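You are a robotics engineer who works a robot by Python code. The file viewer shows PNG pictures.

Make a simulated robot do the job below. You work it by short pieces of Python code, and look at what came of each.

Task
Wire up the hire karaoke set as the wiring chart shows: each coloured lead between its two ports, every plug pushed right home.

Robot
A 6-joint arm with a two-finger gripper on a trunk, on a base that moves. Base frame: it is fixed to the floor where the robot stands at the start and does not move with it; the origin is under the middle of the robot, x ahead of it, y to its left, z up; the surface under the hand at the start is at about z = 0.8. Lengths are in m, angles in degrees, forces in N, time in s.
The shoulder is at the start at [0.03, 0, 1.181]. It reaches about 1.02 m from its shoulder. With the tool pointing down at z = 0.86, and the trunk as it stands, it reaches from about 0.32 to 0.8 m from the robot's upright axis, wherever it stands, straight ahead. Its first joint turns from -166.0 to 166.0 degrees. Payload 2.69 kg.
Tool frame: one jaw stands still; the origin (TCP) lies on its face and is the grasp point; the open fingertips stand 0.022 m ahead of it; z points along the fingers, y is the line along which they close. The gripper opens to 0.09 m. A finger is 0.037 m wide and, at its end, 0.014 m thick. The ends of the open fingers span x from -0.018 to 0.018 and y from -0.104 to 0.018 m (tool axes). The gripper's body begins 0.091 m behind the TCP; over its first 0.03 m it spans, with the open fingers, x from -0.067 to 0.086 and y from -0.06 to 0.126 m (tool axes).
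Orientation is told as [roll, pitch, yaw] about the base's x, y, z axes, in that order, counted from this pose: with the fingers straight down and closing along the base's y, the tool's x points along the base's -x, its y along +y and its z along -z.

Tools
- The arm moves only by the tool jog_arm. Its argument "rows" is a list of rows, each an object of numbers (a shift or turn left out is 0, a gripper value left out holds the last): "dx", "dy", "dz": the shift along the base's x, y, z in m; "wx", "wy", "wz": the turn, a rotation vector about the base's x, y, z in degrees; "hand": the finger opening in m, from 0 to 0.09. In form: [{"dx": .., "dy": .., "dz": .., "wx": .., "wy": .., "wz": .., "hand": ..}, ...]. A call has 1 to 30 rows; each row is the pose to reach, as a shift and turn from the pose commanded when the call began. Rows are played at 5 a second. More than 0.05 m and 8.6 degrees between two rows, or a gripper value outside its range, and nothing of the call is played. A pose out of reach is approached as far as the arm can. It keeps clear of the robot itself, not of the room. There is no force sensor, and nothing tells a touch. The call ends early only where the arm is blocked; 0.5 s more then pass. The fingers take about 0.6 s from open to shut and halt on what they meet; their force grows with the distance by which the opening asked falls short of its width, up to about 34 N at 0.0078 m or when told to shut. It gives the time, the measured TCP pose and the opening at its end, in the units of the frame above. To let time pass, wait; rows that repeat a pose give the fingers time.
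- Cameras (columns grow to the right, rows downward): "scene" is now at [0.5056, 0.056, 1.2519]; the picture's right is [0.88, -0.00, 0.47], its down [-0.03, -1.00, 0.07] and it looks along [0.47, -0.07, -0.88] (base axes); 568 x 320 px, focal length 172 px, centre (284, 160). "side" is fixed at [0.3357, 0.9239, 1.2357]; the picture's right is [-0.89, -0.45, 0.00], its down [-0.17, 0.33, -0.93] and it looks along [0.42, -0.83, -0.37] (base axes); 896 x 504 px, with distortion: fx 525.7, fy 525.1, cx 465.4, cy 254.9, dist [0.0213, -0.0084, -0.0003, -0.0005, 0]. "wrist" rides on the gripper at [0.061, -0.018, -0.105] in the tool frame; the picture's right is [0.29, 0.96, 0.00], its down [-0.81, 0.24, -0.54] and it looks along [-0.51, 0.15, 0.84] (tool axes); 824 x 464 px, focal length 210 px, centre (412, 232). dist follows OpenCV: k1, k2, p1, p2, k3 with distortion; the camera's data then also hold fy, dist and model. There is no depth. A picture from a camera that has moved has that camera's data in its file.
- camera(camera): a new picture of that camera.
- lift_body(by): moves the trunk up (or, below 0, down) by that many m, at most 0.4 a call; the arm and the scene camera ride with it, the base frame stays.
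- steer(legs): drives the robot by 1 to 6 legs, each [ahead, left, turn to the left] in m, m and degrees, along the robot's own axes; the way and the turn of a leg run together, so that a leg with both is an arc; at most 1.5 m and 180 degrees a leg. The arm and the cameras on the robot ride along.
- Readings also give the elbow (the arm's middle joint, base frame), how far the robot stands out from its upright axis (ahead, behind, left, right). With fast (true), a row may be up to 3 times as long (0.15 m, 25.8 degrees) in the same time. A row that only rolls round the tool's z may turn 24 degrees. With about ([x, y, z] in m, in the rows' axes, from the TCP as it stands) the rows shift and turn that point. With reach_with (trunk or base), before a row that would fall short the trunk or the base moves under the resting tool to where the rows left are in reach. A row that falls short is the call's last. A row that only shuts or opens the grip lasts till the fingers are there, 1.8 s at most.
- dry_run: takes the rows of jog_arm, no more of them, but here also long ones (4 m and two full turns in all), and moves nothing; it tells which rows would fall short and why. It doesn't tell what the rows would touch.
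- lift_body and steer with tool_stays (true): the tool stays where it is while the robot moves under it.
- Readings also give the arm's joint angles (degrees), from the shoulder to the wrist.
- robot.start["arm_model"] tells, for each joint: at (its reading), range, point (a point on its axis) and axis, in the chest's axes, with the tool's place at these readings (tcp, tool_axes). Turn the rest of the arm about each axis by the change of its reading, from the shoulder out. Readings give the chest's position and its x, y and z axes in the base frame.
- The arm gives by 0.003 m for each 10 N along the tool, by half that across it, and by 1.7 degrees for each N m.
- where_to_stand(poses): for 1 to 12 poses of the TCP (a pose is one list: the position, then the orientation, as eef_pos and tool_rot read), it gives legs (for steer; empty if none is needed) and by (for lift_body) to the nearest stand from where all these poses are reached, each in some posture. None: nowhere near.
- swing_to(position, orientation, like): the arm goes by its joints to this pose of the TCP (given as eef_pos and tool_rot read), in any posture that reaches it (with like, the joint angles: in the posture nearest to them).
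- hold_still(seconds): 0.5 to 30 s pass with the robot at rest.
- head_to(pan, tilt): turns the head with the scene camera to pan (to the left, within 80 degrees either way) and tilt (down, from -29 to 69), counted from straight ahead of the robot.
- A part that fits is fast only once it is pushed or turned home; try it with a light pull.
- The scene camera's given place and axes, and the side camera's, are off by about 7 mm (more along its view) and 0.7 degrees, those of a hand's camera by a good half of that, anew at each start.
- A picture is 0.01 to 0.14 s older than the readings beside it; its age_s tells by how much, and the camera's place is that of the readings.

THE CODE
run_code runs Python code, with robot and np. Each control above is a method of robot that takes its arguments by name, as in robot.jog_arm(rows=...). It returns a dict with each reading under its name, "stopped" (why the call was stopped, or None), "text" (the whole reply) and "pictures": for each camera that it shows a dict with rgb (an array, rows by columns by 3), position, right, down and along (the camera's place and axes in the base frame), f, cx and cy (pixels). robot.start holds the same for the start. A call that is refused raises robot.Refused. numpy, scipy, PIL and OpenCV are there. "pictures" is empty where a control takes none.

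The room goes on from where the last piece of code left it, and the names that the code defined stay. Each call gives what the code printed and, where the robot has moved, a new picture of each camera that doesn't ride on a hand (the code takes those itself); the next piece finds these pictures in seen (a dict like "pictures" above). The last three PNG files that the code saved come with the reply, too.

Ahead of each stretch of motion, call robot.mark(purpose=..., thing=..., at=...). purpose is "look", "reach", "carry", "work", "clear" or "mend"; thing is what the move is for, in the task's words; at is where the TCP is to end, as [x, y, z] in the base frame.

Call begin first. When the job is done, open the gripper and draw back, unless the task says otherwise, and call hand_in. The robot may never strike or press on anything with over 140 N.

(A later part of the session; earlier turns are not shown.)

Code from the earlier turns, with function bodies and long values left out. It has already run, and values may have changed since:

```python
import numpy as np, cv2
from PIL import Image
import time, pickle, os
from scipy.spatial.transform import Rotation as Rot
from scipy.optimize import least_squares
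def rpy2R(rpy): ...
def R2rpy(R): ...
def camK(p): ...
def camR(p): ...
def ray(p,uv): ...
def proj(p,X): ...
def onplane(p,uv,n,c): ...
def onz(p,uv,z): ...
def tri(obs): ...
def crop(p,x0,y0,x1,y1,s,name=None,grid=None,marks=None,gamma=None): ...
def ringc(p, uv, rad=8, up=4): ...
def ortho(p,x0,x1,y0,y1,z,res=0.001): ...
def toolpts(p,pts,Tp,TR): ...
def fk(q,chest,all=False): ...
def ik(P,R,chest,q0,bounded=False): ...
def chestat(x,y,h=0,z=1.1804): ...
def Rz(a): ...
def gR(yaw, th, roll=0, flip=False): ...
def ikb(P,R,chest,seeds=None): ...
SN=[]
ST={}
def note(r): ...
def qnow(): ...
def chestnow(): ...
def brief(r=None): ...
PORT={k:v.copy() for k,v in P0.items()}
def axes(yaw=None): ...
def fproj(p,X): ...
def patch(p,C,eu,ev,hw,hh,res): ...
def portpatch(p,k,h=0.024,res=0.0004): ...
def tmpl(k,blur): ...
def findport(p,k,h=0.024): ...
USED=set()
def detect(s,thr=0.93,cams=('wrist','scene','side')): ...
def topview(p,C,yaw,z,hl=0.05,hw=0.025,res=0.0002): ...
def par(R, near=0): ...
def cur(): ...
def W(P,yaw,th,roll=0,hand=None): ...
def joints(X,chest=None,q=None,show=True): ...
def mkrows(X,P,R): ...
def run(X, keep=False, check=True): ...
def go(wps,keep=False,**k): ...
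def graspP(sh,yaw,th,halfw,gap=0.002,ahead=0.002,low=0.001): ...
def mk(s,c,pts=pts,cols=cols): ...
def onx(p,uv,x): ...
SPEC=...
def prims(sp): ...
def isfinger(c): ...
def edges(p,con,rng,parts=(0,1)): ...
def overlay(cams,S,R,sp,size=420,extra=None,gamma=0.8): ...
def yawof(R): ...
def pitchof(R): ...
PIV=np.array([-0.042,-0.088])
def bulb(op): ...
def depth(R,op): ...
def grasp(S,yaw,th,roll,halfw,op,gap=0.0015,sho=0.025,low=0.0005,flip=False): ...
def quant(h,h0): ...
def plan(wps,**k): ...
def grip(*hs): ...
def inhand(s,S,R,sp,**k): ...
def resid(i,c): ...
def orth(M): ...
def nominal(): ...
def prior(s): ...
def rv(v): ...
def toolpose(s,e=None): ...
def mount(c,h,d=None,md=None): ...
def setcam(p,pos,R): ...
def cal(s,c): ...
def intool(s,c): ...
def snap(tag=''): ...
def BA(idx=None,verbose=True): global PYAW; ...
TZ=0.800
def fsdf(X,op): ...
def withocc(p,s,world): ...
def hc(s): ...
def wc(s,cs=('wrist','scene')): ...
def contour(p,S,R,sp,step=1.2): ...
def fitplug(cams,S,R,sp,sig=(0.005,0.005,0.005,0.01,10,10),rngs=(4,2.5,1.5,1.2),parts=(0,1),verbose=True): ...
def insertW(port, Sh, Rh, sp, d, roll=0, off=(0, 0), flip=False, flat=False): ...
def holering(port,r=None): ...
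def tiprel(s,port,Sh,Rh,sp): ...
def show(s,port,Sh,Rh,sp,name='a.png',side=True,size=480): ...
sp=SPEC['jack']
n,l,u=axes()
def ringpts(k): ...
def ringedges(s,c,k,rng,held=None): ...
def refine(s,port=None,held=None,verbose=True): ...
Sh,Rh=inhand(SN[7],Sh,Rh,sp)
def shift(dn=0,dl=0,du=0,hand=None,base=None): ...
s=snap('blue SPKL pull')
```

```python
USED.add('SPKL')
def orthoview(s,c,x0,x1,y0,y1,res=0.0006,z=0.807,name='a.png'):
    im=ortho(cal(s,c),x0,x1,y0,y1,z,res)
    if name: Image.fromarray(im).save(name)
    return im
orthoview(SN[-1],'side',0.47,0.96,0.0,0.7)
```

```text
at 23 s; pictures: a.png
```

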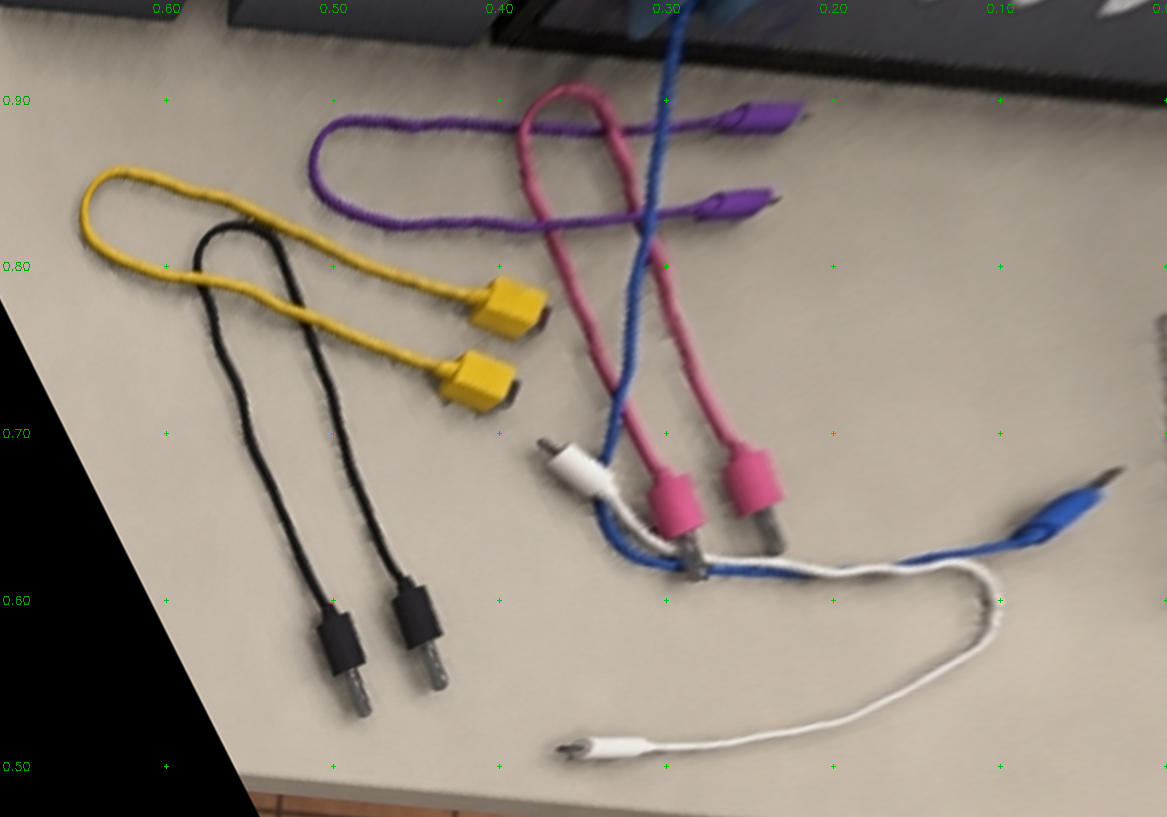

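```python
TH=75; LEAN=-14; OP=0.022
def tablefit(cams,xy,yaw,sp,rngs=(4,2.5,1.5,1.2),zs=0.0003,ps=0.5):
    h=sp.get('r',sp.get('h')); S,R=fitplug(cams,np.array([xy[0],xy[1],TZ+h]),Rz(yaw),sp,sig=(0.006,0.006,zs,0.01,ps,12),rngs=rngs)
    print(' plug',S.round(4),'yaw %.1f pitch %.1f'%(yawof(R),pitchof(R))); return S,R
s=SN[-1]; S,R=tablefit([cal(s,'side')],(0.660,0.053),-57,sp)
yb=yawof(R); G,GR=grasp(S,yb,TH,LEAN,sp['r'],OP,sho=0.026)
def release(nxt,op=OP,up=0.04,back=0.03,dry=False,**k):
    c=cur()[0]; X0=np.array([shift(0.0015,0,0,hand=op),shift(0.0015,0.001,0,hand=op)]); 
    w=[shift(0.0,0.002,0.012,hand=op),shift(-back,0.003,up)]; w[1][6]=op
    h=ST['hand']; ST['hand']=op; X=plan(w+list(nxt),**k); ST['hand']=h
    X[:2,:3]+=axes()[0]*0.001
    X=np.vstack([X0,X])
    if dry: return joints(X)
    return run(X)
pre=W(G-GR[:,2]*0.04,yb,TH,LEAN)
mid=W([0.74,0.2,0.92],-35,TH,-5)
release([mid,pre],dry=True,v=[0.08,0.12,0.2,0.15]);
```

```text
fit n [(16, 8)] med res 0.10 sig [1.1  0.26 0.3 ] [0.  0.5 0.7]
 plug [0.6584 0.0566 0.8072] yaw -52.5 pitch -0.1
rows 18 ok True qmin [-6. 29. 58. -4. 10. -2.] qmax [ 25.  59. 123.  33.  52.  32.] step [ 3.  4.  8. 10.  4.  9.] end [ 25.  29. 123.  33.  10.  -2.] err 0.0
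at 23 s; pictures: none, as the robot has not moved
```

```python
pre=W(G-GR[:,2]*0.04+[0,0,0.07],yb,TH,LEAN)
robot.mark(purpose='clear',thing='blue plug in AMP SPK L, then on to the second blue plug',at=pre[:3].tolist())
release([W([0.76,0.22,0.93],-30,TH,-5),pre],v=[0.08,0.12,0.2,0.18])
s=snap('blue2 high'); detect(s)
robot.mark(purpose='reach',thing='blue lead, second plug',at=G.tolist())
def trunk(by,**k):
    r=note(robot.lift_body(by=by,**k)); ST['cmd']=None; brief()
def drive(legs,**k):
    h0=ST['r']['robot x, y, heading'][2]; r=note(robot.steer(legs=legs,**k)); ST['cmd']=None; brief()
    if not k.get('tool_stays'): ST['yaw']+=sum(x[2] for x in legs)
trunk(-0.07)
s=snap('blue2 pre'); detect(s)
S,R=tablefit(wc(s),S,yb,sp,zs=0.002,ps=3)
Image.fromarray(overlay(wc(s),S,R,sp,400,gamma=0.7)).save('a.png')
crop(s['side'],270,270,330,320,10,'b.png',gamma=0.7)
```

```text
t 27.6 P [0.6326, 0.0822, 0.9344] err(n,l,u) mm [1.9 1.2 0.8] ang err [-0.2  0.3 -0.1] w 0.0215 q [ 25.  21. 121.  16.  19.  15.] chest z 1.0623
t 29.0 P [0.6322, 0.0816, 0.8644] rot [14.6, -14.2, -56.3] w 0.0215 q [25.2, 20.6, 0.0, 121.1, 16.2, 19.4, 15.0] base [0.1144, 0.2824, -0.0] chest z 0.993 stopped None
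 fit n [(60, 31), (34, 48)] med res 0.10 sig [0.14 0.03 0.07] [0.  0.2 0.1]
 plug [0.6585 0.0573 0.8068] yaw -52.0 pitch -0.4
at 29 s; pictures: scene, side, a.png, b.png
```

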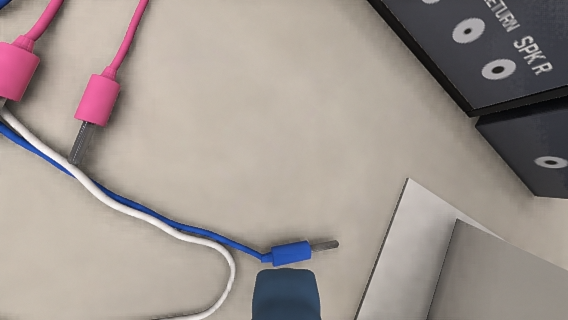

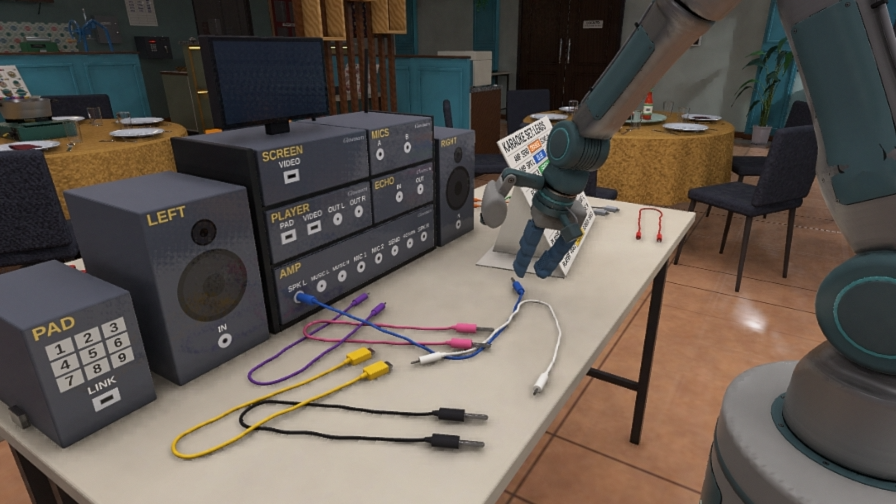

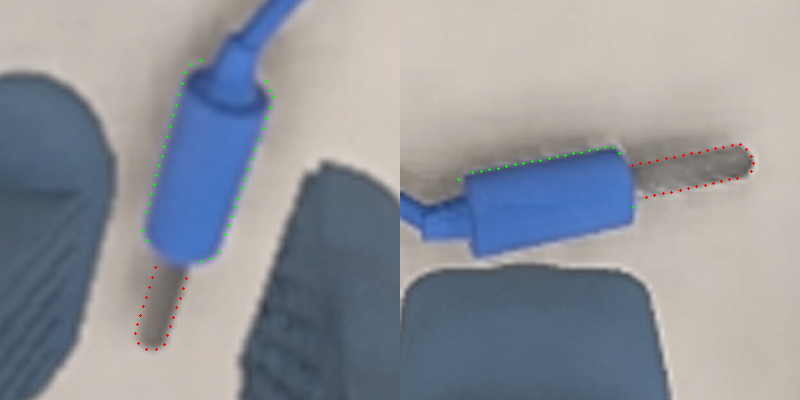

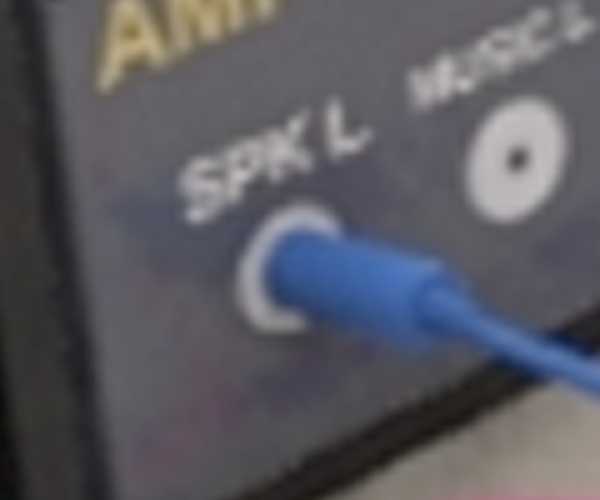

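```python
def sync(s): ST['cmd']=toolpose(s)
def pickrows(S,yaw,sp,th=TH,roll=LEAN,op=OP,sho=0.026,gap=0.0012,low=-0.0005,flip=False,shut=0.002):
    hw=sp.get('r',sp.get('w')); G,GR=grasp(S,yaw,th,roll,hw,op,gap=gap,sho=sho,low=low,flip=flip); pr=par(GR,ST['yaw'])
    X=plan([W(G-GR[:,2]*0.02,*pr,op),W(G,*pr)],v=[0.08,0.045],w=25,ta=0.3)
    g=X[-1].copy(); rows=[g.copy()]
    for h,dz in((op-0.008,0.0005),(shut,0.001),(shut,0.001),(shut,0.001),(shut,0.001)):
        q=g.copy(); q[2]-=dz; q[6]=h; rows.append(q)
    d=GR.T@axes(yaw)[0]; Sh=GR.T@(S-G); Sh[1]+=gap; Sh[2]-=0.001
    return np.vstack([X,rows]),Sh,GR.T@Rz(yaw)
def then(X,wps,**k):
    c,h,y=ST['cmd'],ST['hand'],ST['yaw']; ST['cmd']=(X[-1][:3].copy(),gR(*X[-1][3:6])); ST['hand']=X[-1][6]; ST['yaw']=X[-1][3]
    try: Y=plan(wps,**k)
    finally: ST['cmd'],ST['hand'],ST['yaw']=c,h,y
    return np.vstack([X,Y])
sync(s); yb=yawof(R)
X,Sh,Rh=pickrows(S,yb,sp); g=X[-1]
X=then(X,[W(g[:3]+[-0.003,0.003,0.025],yb,TH,-10),W([0.60,0.15,0.90],-45,TH,0)],v=[0.08,0.15])
run(X)
s=snap('blue2 lifted'); detect(s)
Sh,Rh=inhand(s,Sh,Rh,sp); show(s,None,Sh,Rh,sp,side=False,size=400)
```

```text
t 34.0 P [0.5978, 0.1508, 0.9004] err(n,l,u) mm [-2.3  0.6  0.4] ang err [ 0.3 -0.3  0.3] w 0.0111 q [ 12.  13. 124. -16.  31.  46.] chest z 0.9929
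 fit n [(7, 2), (0, 31)] med res 0.11 sig [0.33 0.2  0.24] [0.  0.5 0.4]
 in hand S [-20.2  -5.2  23.7] theta 77.2 side -7.5 tip [-49.2  -9.1  30.3]
at 34 s; pictures: scene, side, a.png
```

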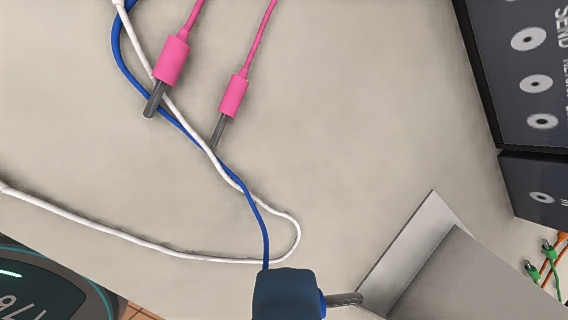

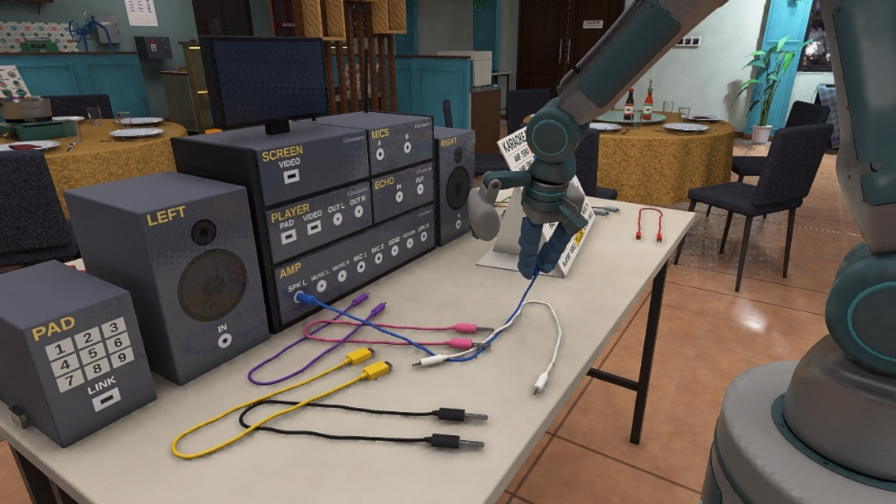

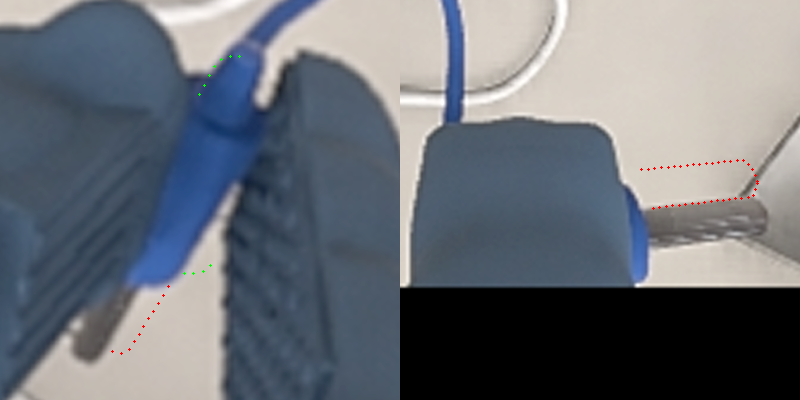

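```python
def score(cams,S,R,sp):
    tot=0;n=0
    for p in cams:
        con=contour(p,S,R,sp,1.5)[0]
        if not con: continue
        img=p.setdefault('f32',p['rgb'].astype(np.float32)); q=np.array([c[2] for c in con]); N=np.array([c[3] for c in con]); j=np.array([c[0] for c in con])
        def at(t):
            xy=(q+t*N).astype(np.float32); return cv2.remap(img,xy[None,:,0],xy[None,:,1],cv2.INTER_LINEAR)[0]
        i,o=at(-1.2),at(1.2); d=np.where(j==1,np.clip((o-i).mean(1),-40,50),np.clip(np.linalg.norm(o-i,axis=1)/1.7,0,50)*0.6)
        tot+=d.sum(); n+=len(d)
    return tot/(n+30)
def inhand0(s,S,R,sp,sides=(3,0,-3,-6,-9,-12,-15),dzs=(-0.002,0,0.002),dths=(-4,0,4),dys=(0,0.002)):
    cams=hc(s); rear=S-R[:,0]*sp['L']; best=[]
    for sd_ in sides:
        for dt in dths:
            Rn=R@Rot.from_euler('zy',[sd_,dt],degrees=True).as_matrix()
            for dz in dzs:
                for dy in dys:
                    Sn=rear+Rn[:,0]*sp['L']+[0,dy,dz]; best.append((score(cams,Sn,Rn,sp),Sn,Rn))
    best.sort(key=lambda b:-b[0]); out=[]
    for b in best[:3]:
        Sn,Rn=fitplug(cams,b[1],b[2],sp,verbose=False,rngs=(3,2,1.5)); out.append((score(cams,Sn,Rn,sp),Sn,Rn))
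    out.sort(key=lambda b:-b[0]); print(' scores',[round(float(o[0]),1) for o in out])
    return inhand(s,out[0][1],out[0][2],sp,rngs=(1.5,1.2))
_,Sh,Rh=pickrows(S,yb,sp)
t0=time.time(); Sh,Rh=inhand0(s,Sh,Rh,sp); print(time.time()-t0); show(s,None,Sh,Rh,sp,side=True,size=480)
```

```text
scores [26.2, 25.9, 23.5]
 fit n [(32, 0), (0, 64)] med res 0.13 sig [0.27 0.09 0.13] [0.  0.4 0.4]
 in hand S [-21.9 -10.4  20.4] theta 76.4 side -8.6 tip [-50.8 -14.9  27.4]
2.262598991394043
at 34 s; pictures: a.png
```

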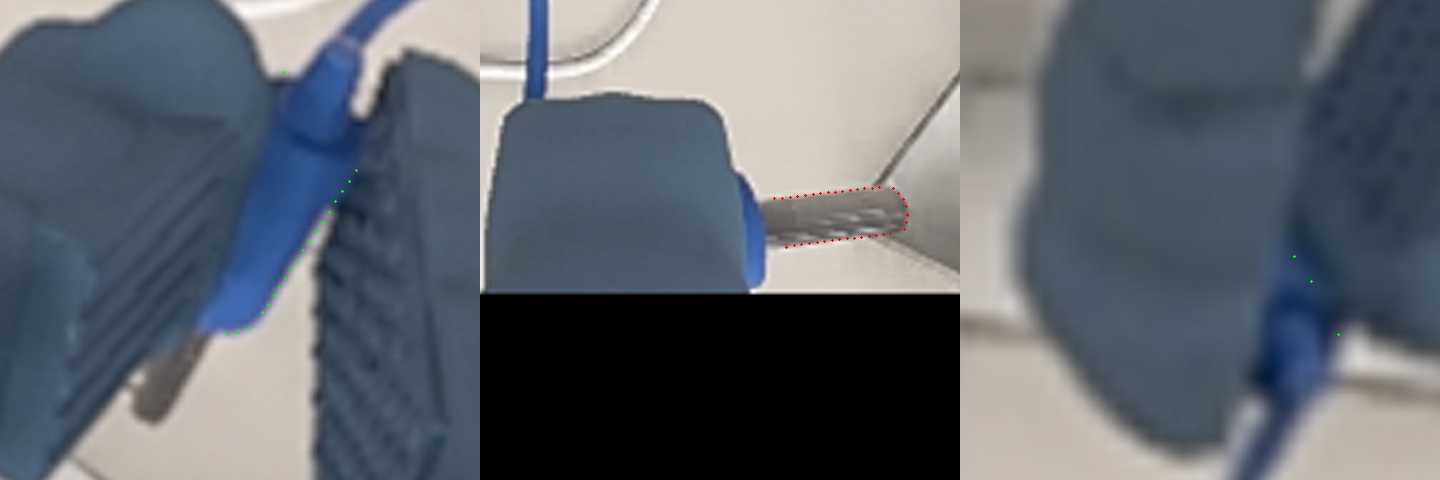

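```python
def fsdf(X,op):
    b=bulb(op); q=np.abs(X-np.array([0,0.011,-0.035]))-np.array([0.0165,0.008,0.055]); d1=np.linalg.norm(np.maximum(q,0),axis=-1)+np.minimum(q.max(-1),0)
    yz=X[...,1:]; ab=b-PIV; t=np.clip(((yz-PIV)@ab)/(ab@ab),0,1); dy=np.linalg.norm(yz-PIV-t[...,None]*ab,axis=-1)
    d2=np.hypot(dy,np.maximum(abs(X[...,0])-0.0115,0))-0.0072
    return np.minimum(d1,d2)
Sh,Rh=inhand(s,Sh,Rh,sp,rngs=(2,1.5,1.2))
def prelook(port,tag,fit=True,side=False):
    global Sh,Rh,s
    s=snap(tag); refine(s,port,(Sh,Rh,sp))
    e=tiprel(s,port,Sh,Rh,sp)
    if fit:
        Sh,Rh=inhand(s,Sh,Rh,sp,rngs=(2,1.5,1.2),sig=(0.0003,0.001,0.001,0.01,2,2)); e=tiprel(s,port,Sh,Rh,sp)
    show(s,port,Sh,Rh,sp,side=side,size=520); return e
w1=insertW('LIN',Sh,Rh,sp,-0.006); print(w1)
w0=w1.copy(); w0[:3]+=-n*0.04+u*0.03+l*0.005
robot.mark(purpose='carry',thing='blue lead to LEFT IN',at=w1[:3].tolist())
ShA,RhA=Sh.copy(),Rh.copy()
go([W([0.55,0.30,0.96],-20,TH,0),W([0.66,0.50,0.95],0,TH,0),w0,w1],v=[0.16,0.18,0.18,0.07])
prelook('LIN','blue2 LIN pre');
```

```text
fit n [(34, 20), (0, 67)] med res 0.13 sig [0.12 0.05 0.07] [0.  0.3 0.2]
 in hand S [-21.5 -10.2  20.1] theta 77.0 side -7.7 tip [-50.5 -14.2  26.8]
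[ 0.884   0.4975  0.8501  2.438  76.9629 -0.         nan]
t 39.6 P [0.8863, 0.4964, 0.85] err(n,l,u) mm [ 2.4 -0.8 -0.1] ang err [-0.5 -0.1 -0.1] w 0.0111 q [-17.  54.  59.  -4.  54.  17.] chest z 0.9919
 rings wMUSL:38/0.31 wLIN:18/0.35 wLINK:42/0.33 sLIN:24/0.07 sLINK:22/0.12 e [-0.6  0.3 -1. ] [-0.14 -0.   -0.11] dr [-0.1 -0.4]
 tip rel. port (in,left,up) mm [-4.   -1.04 -1.52] axis yaw,pitch,roll [ -0.7   0.1 -13.4]
 fit n [(35, 16), (0, 60)] med res 0.19 sig [0.13 0.08 0.12] [0.  0.4 0.3]
 in hand S [-21.4 -10.4  19.5] theta 76.9 side -7.5 tip [-50.3 -14.3  26.2]
 tip rel. port (in,left,up) mm [-4.25 -1.14 -0.97] axis yaw,pitch,roll [ -0.5   0.  -13.4]
at 41 s; pictures: scene, side, a.png
```

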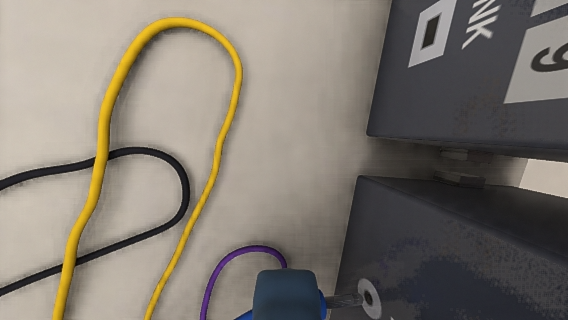

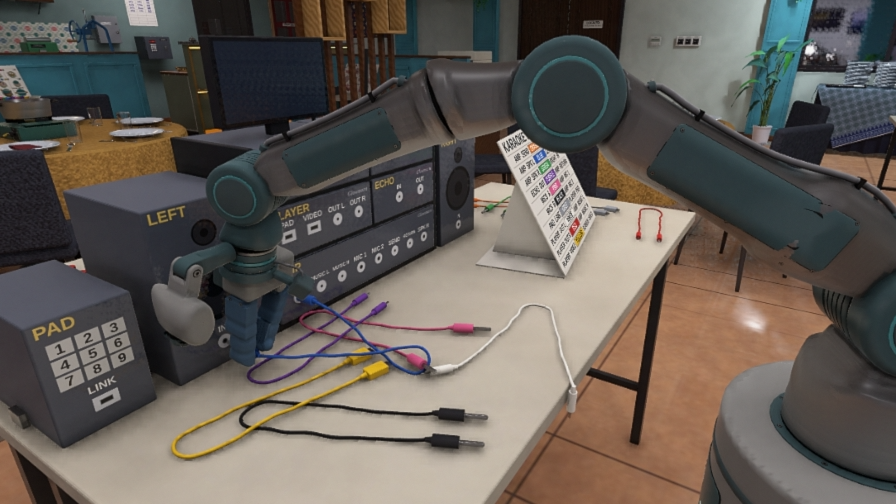

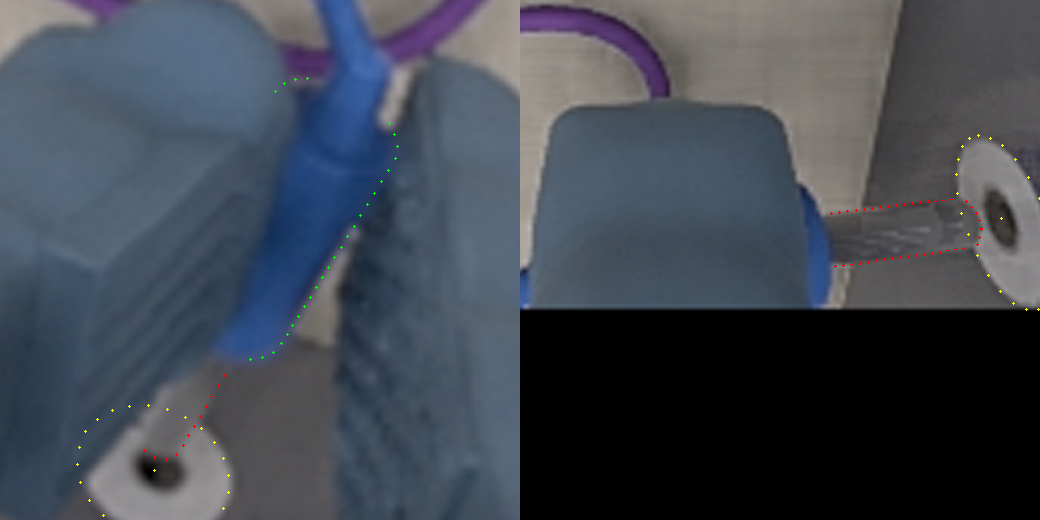

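```python
def refine(s,port=None,held=None,verbose=True):
    P0_=PORT[port].copy() if port else None
    for rng in (3,1.5):
        E={}
        for c in('wrist','scene'):
            for k in PORT:
                if k in USED: continue
                e=ringedges(s,c,k,rng,held)
                if len(e)>=(8 if k==port else 14): E[c,k]=[np.array(z) for z in zip(*e)]
        def f(x,det=False):
            s['e']=x[:6]; r=[x[:3]/0.0006,x[3:6]/np.radians(0.08),(x[6:8]+0.00025)/0.00006,x[8:]/0.0008]; cs={c:cal(s,c) for c in('wrist','scene')}; dd=[]
            for (c,k),e in E.items():
                C=P0_+x[8:] if k==port else PORT[k]
                er=((fproj(cs[c],C+e[0]+e[3]*x[6+(c=='scene')])-e[1])*e[2]).sum(1); r.append(er/(0.25 if k==port else 1.0)); dd.append('%s%s:%d/%.2f'%(c[0],k,len(er),np.sqrt(np.median(er**2))))
            return ' '.join(dd) if det else np.concatenate(r)
        so=least_squares(f,np.r_[s['e'],-0.00025,-0.00025,0,0,0],loss='soft_l1',x_scale=1e-3); s['e']=so.x[:6].copy()
        if port: PORT[port]=P0_+so.x[8:]
    if verbose: print(' rings',f(so.x,True),'e',(so.x[:3]*1000).round(1),np.degrees(so.x[3:6]).round(2),'dport',(so.x[8:]*1000).round(2))
    s['e']=so.x[:6].copy()
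refine(s,'LIN',(Sh,Rh,sp)); tiprel(s,'LIN',Sh,Rh,sp); tiprel(s,'LIN',ShA,RhA,sp); show(s,'LIN',Sh,Rh,sp,side=False,size=520)
crop(s['side'],290,280,610,430,5,'b.png',gamma=0.8)
```

```text
rings wMUSL:39/0.15 wLIN:19/0.26 wLINK:42/0.54 sLIN:24/0.13 sLINK:23/0.33 e [-1.   0.  -0.7] [-0.05  0.01 -0.01] dport [-0.68  0.06  0.4 ]
 tip rel. port (in,left,up) mm [-3.94 -1.35 -1.18] axis yaw,pitch,roll [ -0.4  -0.  -13.3]
 tip rel. port (in,left,up) mm [-3.69 -1.24 -1.72] axis yaw,pitch,roll [ -0.6   0.1 -13.3]
at 41 s; pictures: a.png, b.png
```

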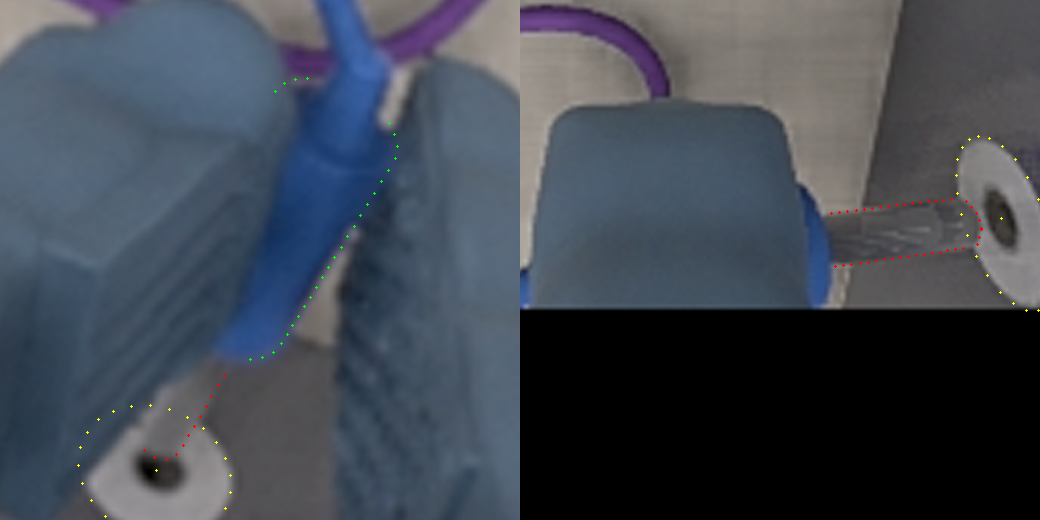

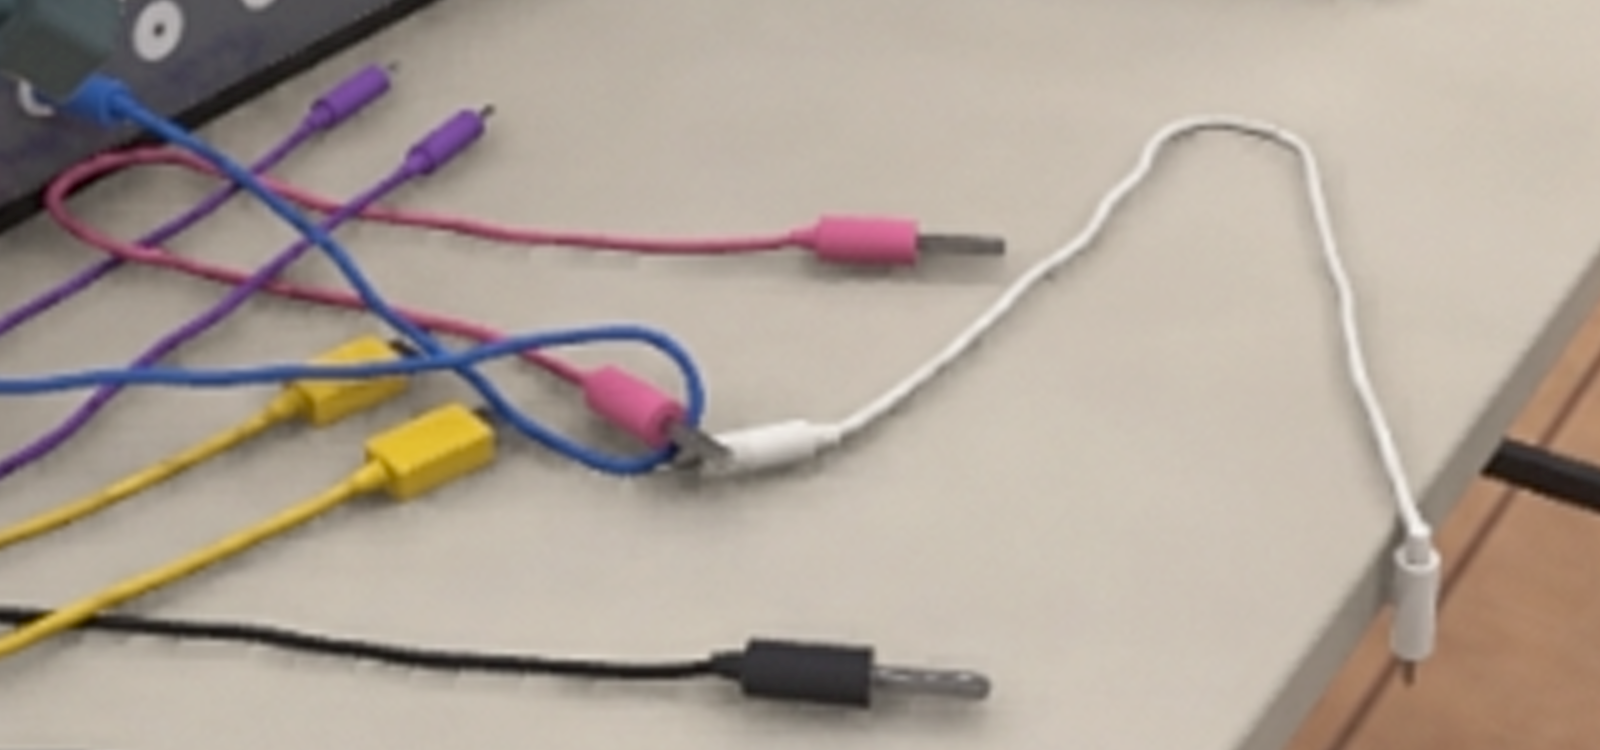

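```python
def enter(port,e,depth,v=0.02):
    global s
    ST['cmd']=None; b=cur()[0]
    go([shift(max(-e[0]-0.003,0)+0.0005,-e[1],-e[2],base=b),shift(-e[0]+depth,-e[1],-e[2],base=b)],v=[0.012,v],ta=0.3,keep=True)
    s=snap(port+' in'); refine(s,port,(Sh,Rh,sp),verbose=False); e2=tiprel(s,port,Sh,Rh,sp); return e2
def handcmp(i,j,name='b.png'):
    Image.fromarray(np.hstack([crop(SN[k]['wrist'],375,175,435,265,5,gamma=0.6) for k in(i,j)]+[crop(SN[k]['scene'],300,230,375,320,5,gamma=0.6) for k in(i,j)])).save(name)
def home(port,e,over=0.002):
    global s
    go([shift(sp['Lp']-e[0]+over)],v=0.03,ta=0.3,keep=True)
    s=snap(port+' home'); refine(s,None,(Sh,Rh,sp),verbose=False); return tiprel(s,port,Sh,Rh,sp)
def pull(port,d=0.004):
    global s
    go([shift(-d)],v=0.02,ta=0.2,keep=True)
    s=snap(port+' pull'); refine(s,None,(Sh,Rh,sp),verbose=False); return tiprel(s,port,Sh,Rh,sp)
robot.mark(purpose='work',thing='blue plug into LEFT IN',at=insertW('LIN',Sh,Rh,sp,0.030)[:3].tolist())
e=enter('LIN',np.array([-0.0039,-0.0014,-0.0013]),0.006)
handcmp(-2,-1)
```

```text
t 42.2 P [0.8956, 0.4978, 0.8508] err(n,l,u) mm [-0.8  0.9 -0.5] ang err [-0.1  0.   0.1] w 0.0111 q [-17.  56.  55.  -4.  56.  17.] chest z 0.9919
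 tip rel. port (in,left,up) mm [ 4.98  0.35 -0.17] axis yaw,pitch,roll [ -0.5   0.1 -13.4]
at 43 s; pictures: scene, side, b.png
```

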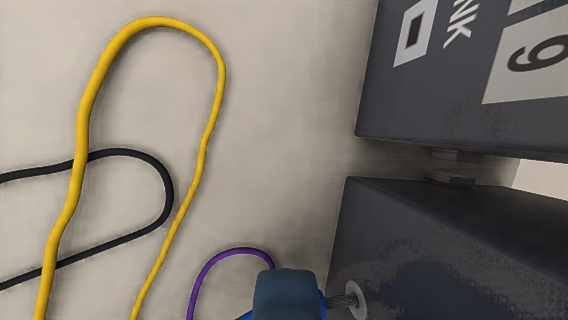

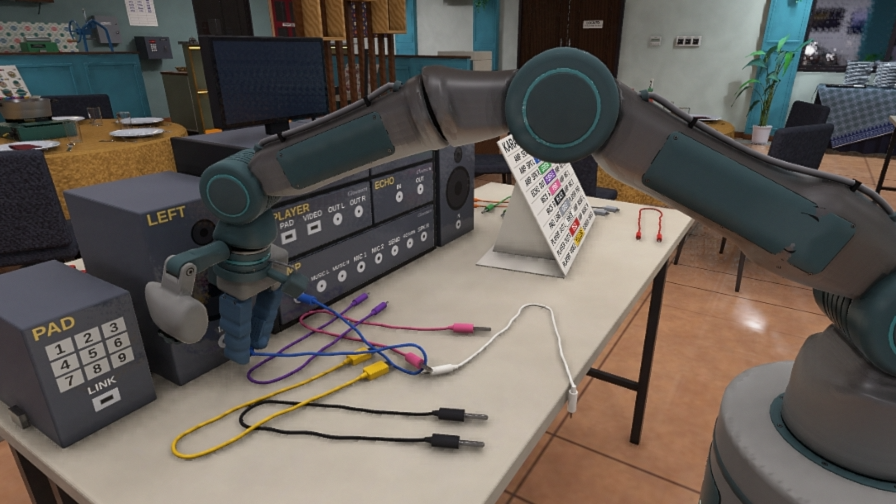

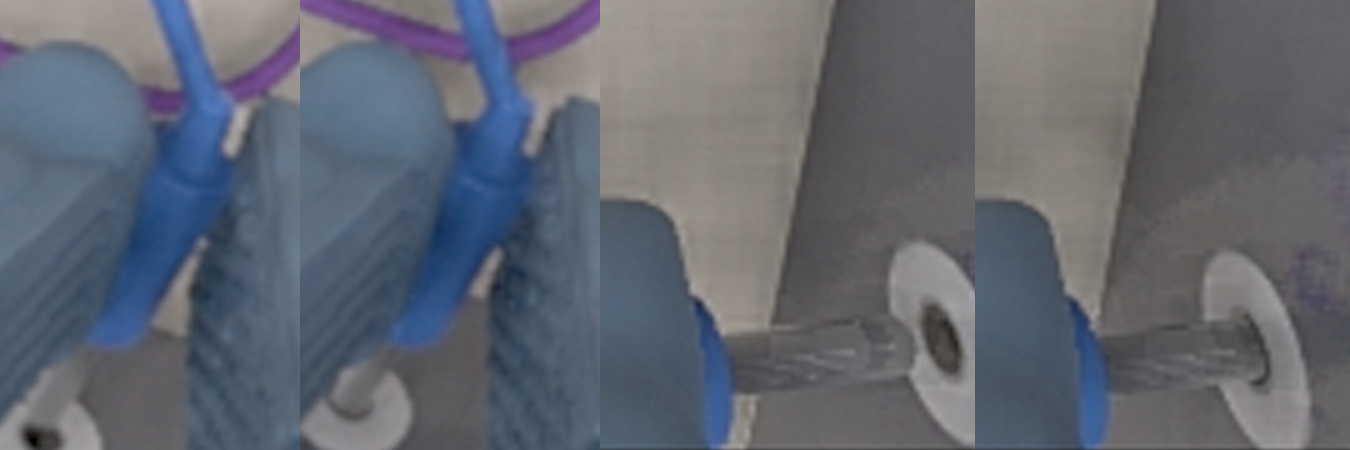

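```python
e=home('LIN',e); e=pull('LIN'); handcmp(-3,-1)
```

```text
t 45.6 P [0.9182, 0.4954, 0.8503] err(n,l,u) mm [-5.1  0.5 -1. ] ang err [-0.   0.6 -0.3] w 0.0108 q [-16.  62.  44.  -3.  62.  15.] chest z 0.9927
 tip rel. port (in,left,up) mm [28.04  0.18 -0.95] axis yaw,pitch,roll [ -0.2  -0.7 -13. ]
t 46.8 P [0.9184, 0.4952, 0.8503] err(n,l,u) mm [-0.8  0.4 -1. ] ang err [ 0.2  0.2 -0.5] w 0.0113 q [-16.  61.  46.  -3.  60.  15.] chest z 0.9919
 tip rel. port (in,left,up) mm [28.63  0.12 -0.54] axis yaw,pitch,roll [  0.   -0.1 -12.9]
at 47 s; pictures: scene, side, b.png
```

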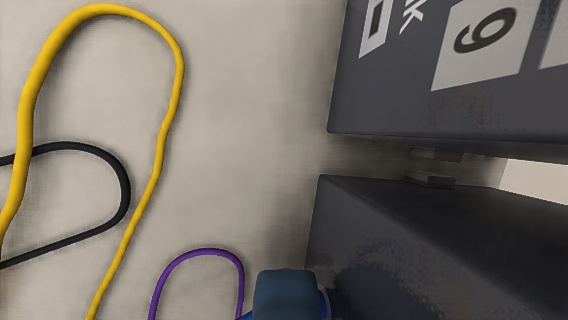

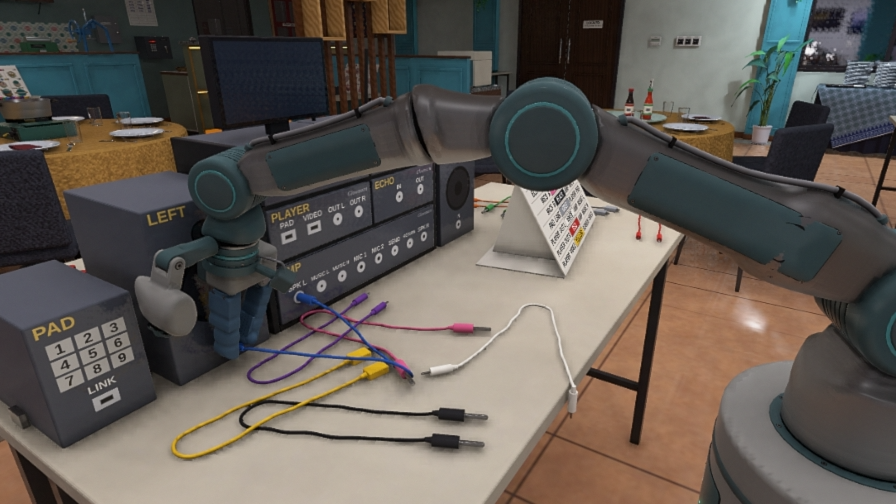

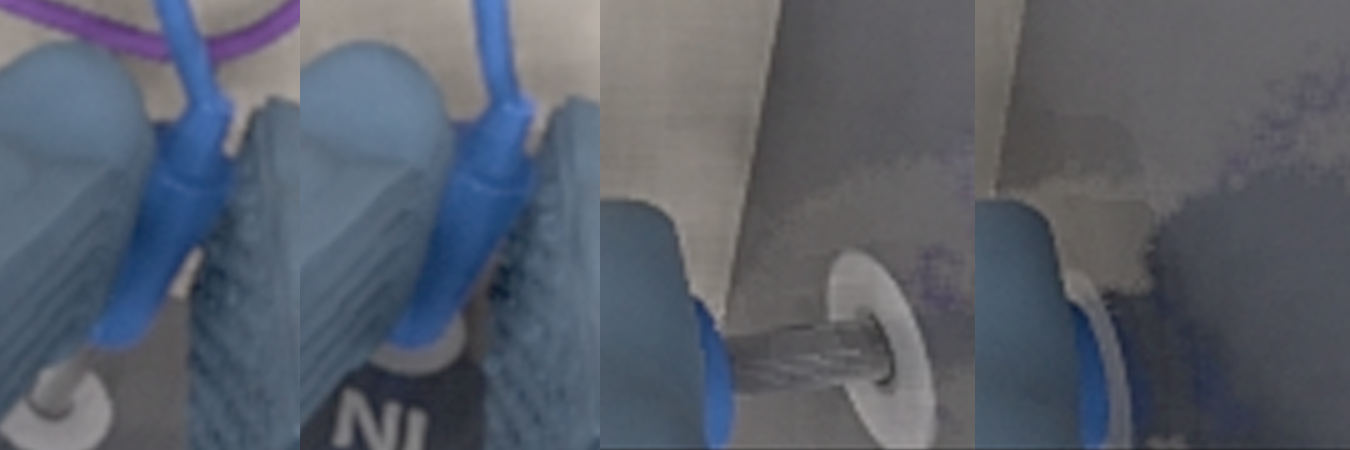

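```python
e=pull('LIN',0.0022); handcmp(-2,-1)
crop(s['side'],340,330,440,400,10,'a.png',gamma=0.8)
```

```text
t 47.4 P [0.9197, 0.4953, 0.8498] err(n,l,u) mm [ 2.6  0.6 -1.5] ang err [ 0.4 -0.1 -0.5] w 0.0113 q [-16.  60.  47.  -3.  59.  15.] chest z 0.9919
 tip rel. port (in,left,up) mm [28.34  0.42  0.24] axis yaw,pitch,roll [  0.1   0.2 -12.9]
at 47 s; pictures: scene, side, b.png, a.png
```

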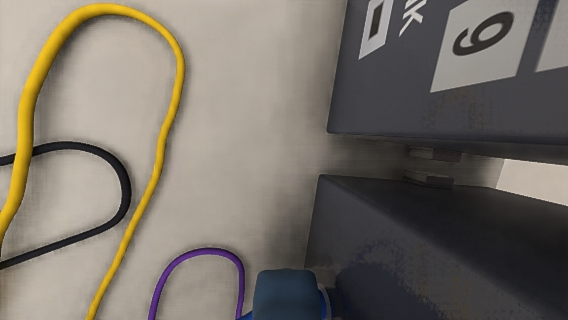

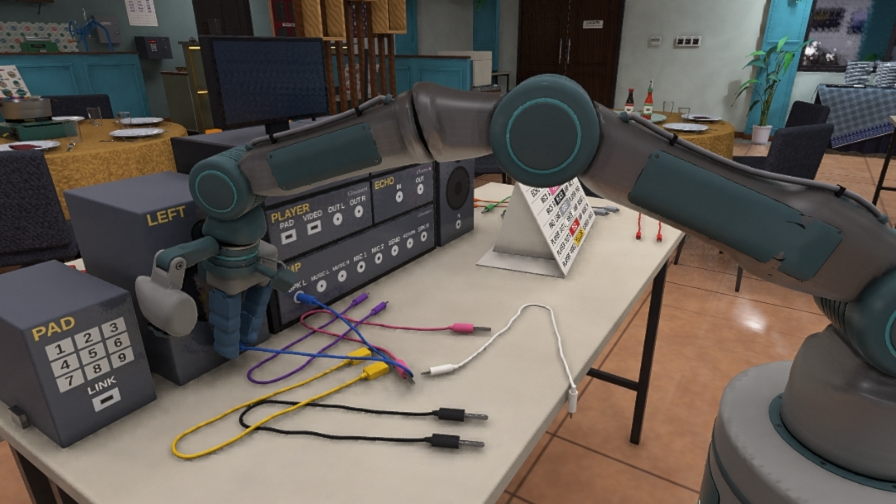

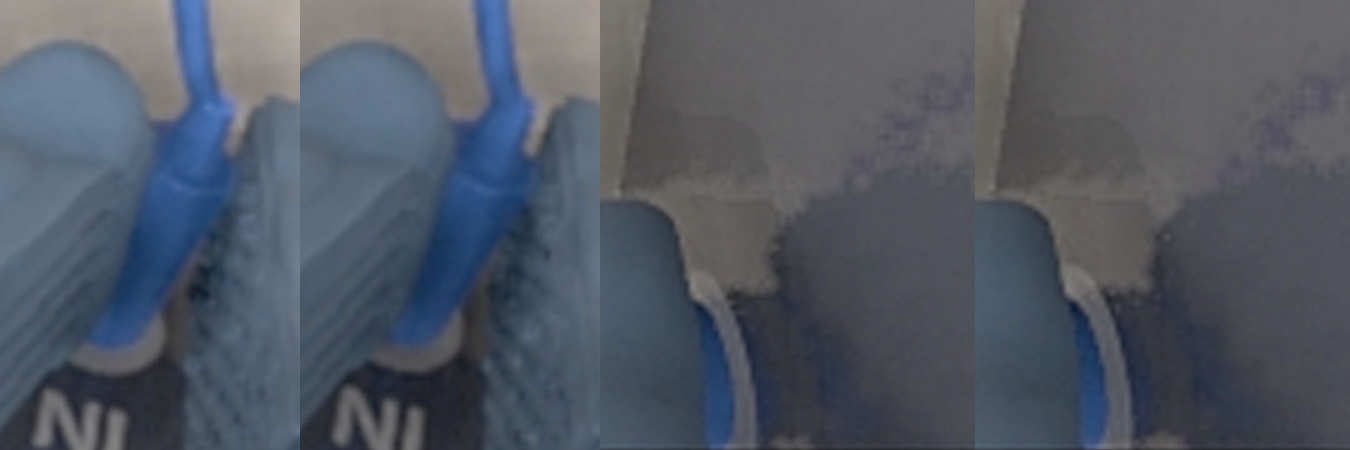

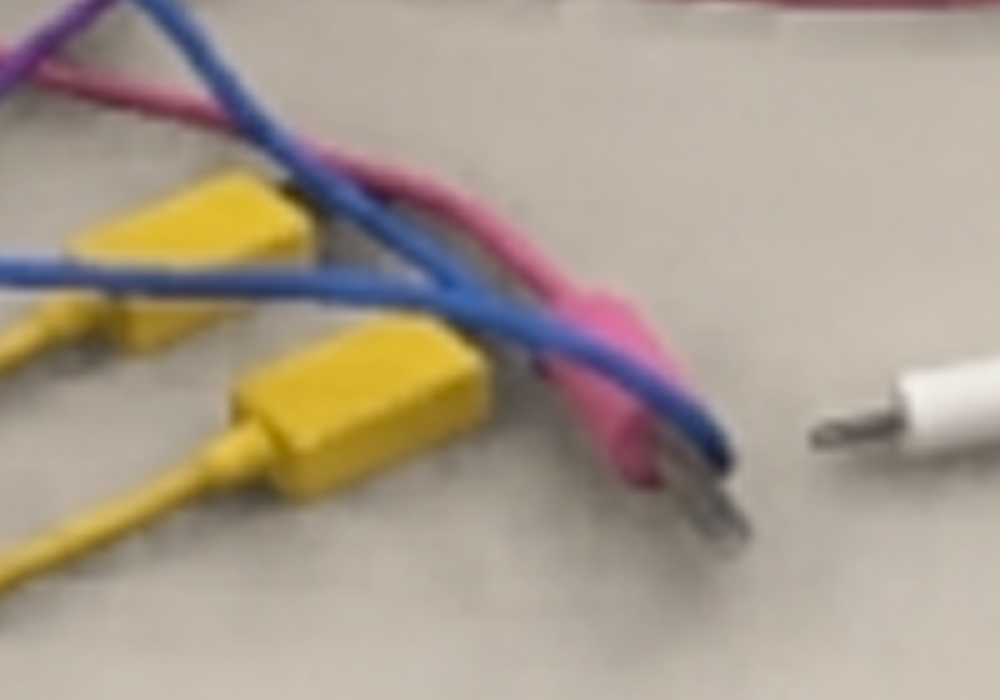

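```python
USED.add('LIN')
orthoview(SN[-1],'side',0.42,0.96,0.0,0.7)
Image.fromarray(np.hstack([crop(SN[k]['side'],555,375,590,420,10,gamma=0.8) for k in(-5,-1)])).save('b.png')
sp=SPEC['rca']; S,R=tablefit([cal(SN[-1],'side')],(0.622,0.365),75,sp)
```

```text
fit n [(17, 3)] med res 0.10 sig [0.99 0.47 0.3 ] [0.  0.5 1.3]
 plug [0.6226 0.363  0.8068] yaw 76.0 pitch -0.0
at 47 s; pictures: a.png, b.png
```

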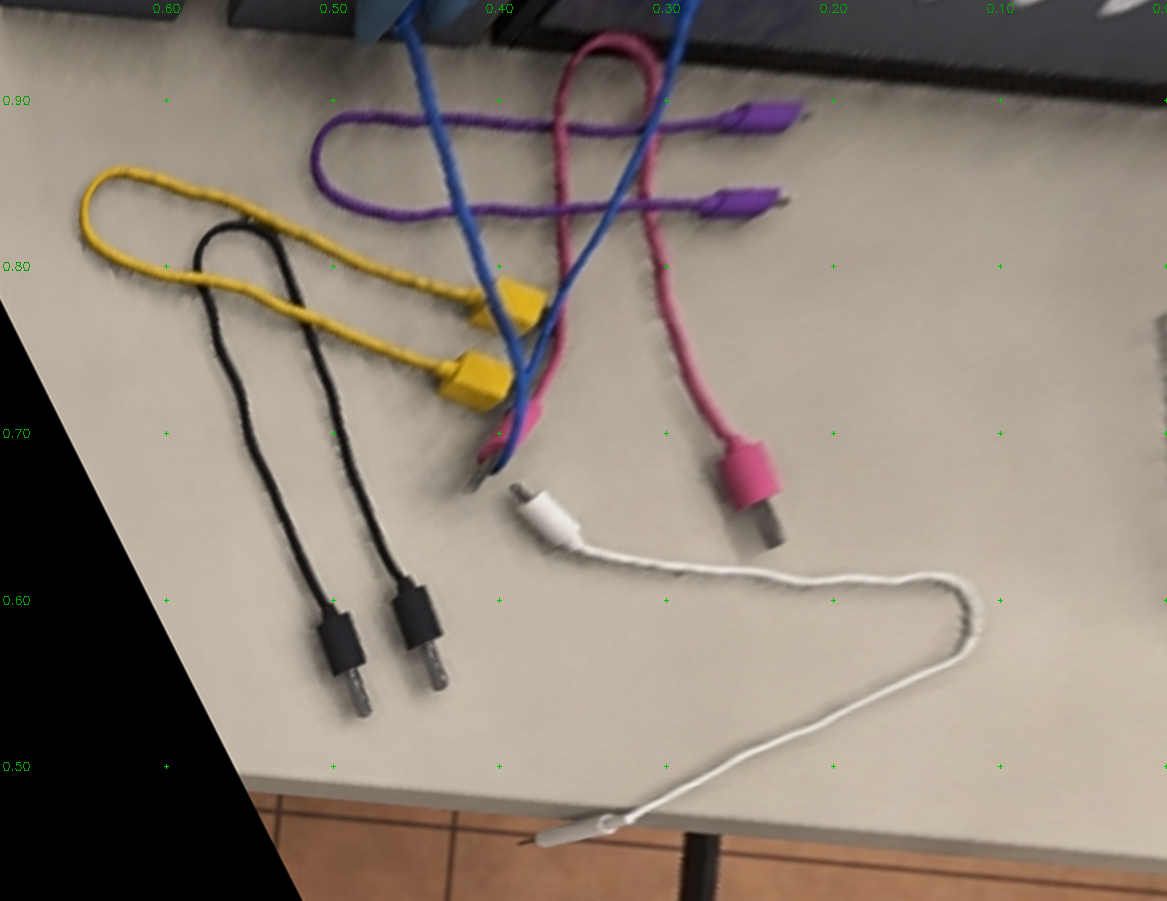

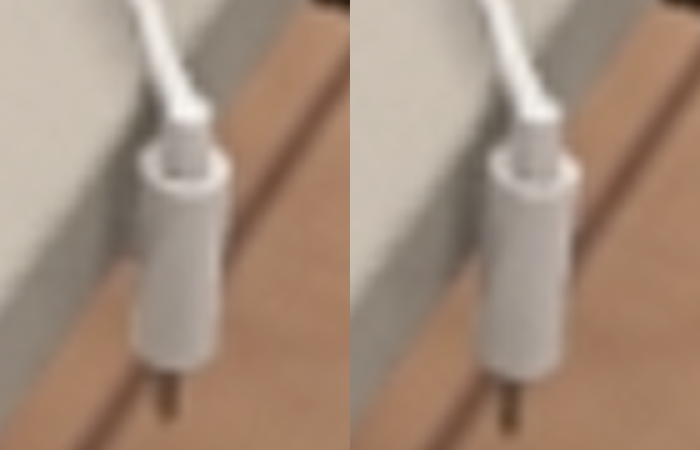

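```python
TH=80; SHO=0.033
S,R=tablefit([cal(SN[-1],'side')],(0.659,0.381),45,sp)
def release(nxt,op=OP,up=0.04,back=0.03,dry=False,side=0.002,**k):
    X0=np.array([shift(0,0,0,hand=op),shift(0,0.001,0,hand=op)])
    w=[shift(-0.002,side,0.012,hand=op),shift(-back,side+0.001,up,hand=op)]
    h=ST['hand']; ST['hand']=op; X=plan(w+list(nxt),**k); ST['hand']=h
    X=np.vstack([X0,X])
    return joints(X) if dry else run(X)
def preW(S,yaw,sp,h=0.04,th=None,roll=None,op=OP,flip=False,near=None):
    G,GR=grasp(S,yaw,th or TH,LEAN if roll is None else roll,sp.get('r',sp.get('w')),op,sho=SHO,flip=flip)
    return W(G-GR[:,2]*h,*par(GR,yaw if near is None else near),op)
yb=yawof(R); pre=preW(S,yb,sp)
robot.mark(purpose='reach',thing='white lead, first plug',at=pre[:3].tolist())
release([W([0.76,0.44,0.91],25,TH,-7),pre],v=[0.08,0.12,0.2,0.15])
def prepick(tag,xy,yaw,zs=0.002,ps=3,**k):
    global s,S,R,yb
    s=snap(tag); refine(s,verbose=False); S,R=tablefit(wc(s),xy,yaw,sp,zs=zs,ps=ps,**k); yb=yawof(R); yb+=360*round((yaw-yb)/360)
    Image.fromarray(overlay(wc(s),S,R,sp,400,gamma=0.8)).save('a.png')
prepick('white pre',S,yb)
```

```text
fit n [(21, 3)] med res 0.11 sig [0.37 0.55 0.3 ] [0.  0.5 1.6]
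 plug [0.6612 0.3785 0.8068] yaw 45.1 pitch 0.0
t 52.0 P [0.6388, 0.3457, 0.8619] err(n,l,u) mm [ 0.3  0.9 -1.5] ang err [ 0.1  0.4 -0.3] w 0.0218 q [  1.  27. 110.  23.  49. -61.] chest z 0.9922
 fit n [(45, 5), (37, 15)] med res 0.17 sig [0.15 0.08 0.17] [0.  0.6 0.3]
 plug [0.6619 0.381  0.8062] yaw 47.4 pitch -3.1
at 52 s; pictures: scene, side, a.png
```

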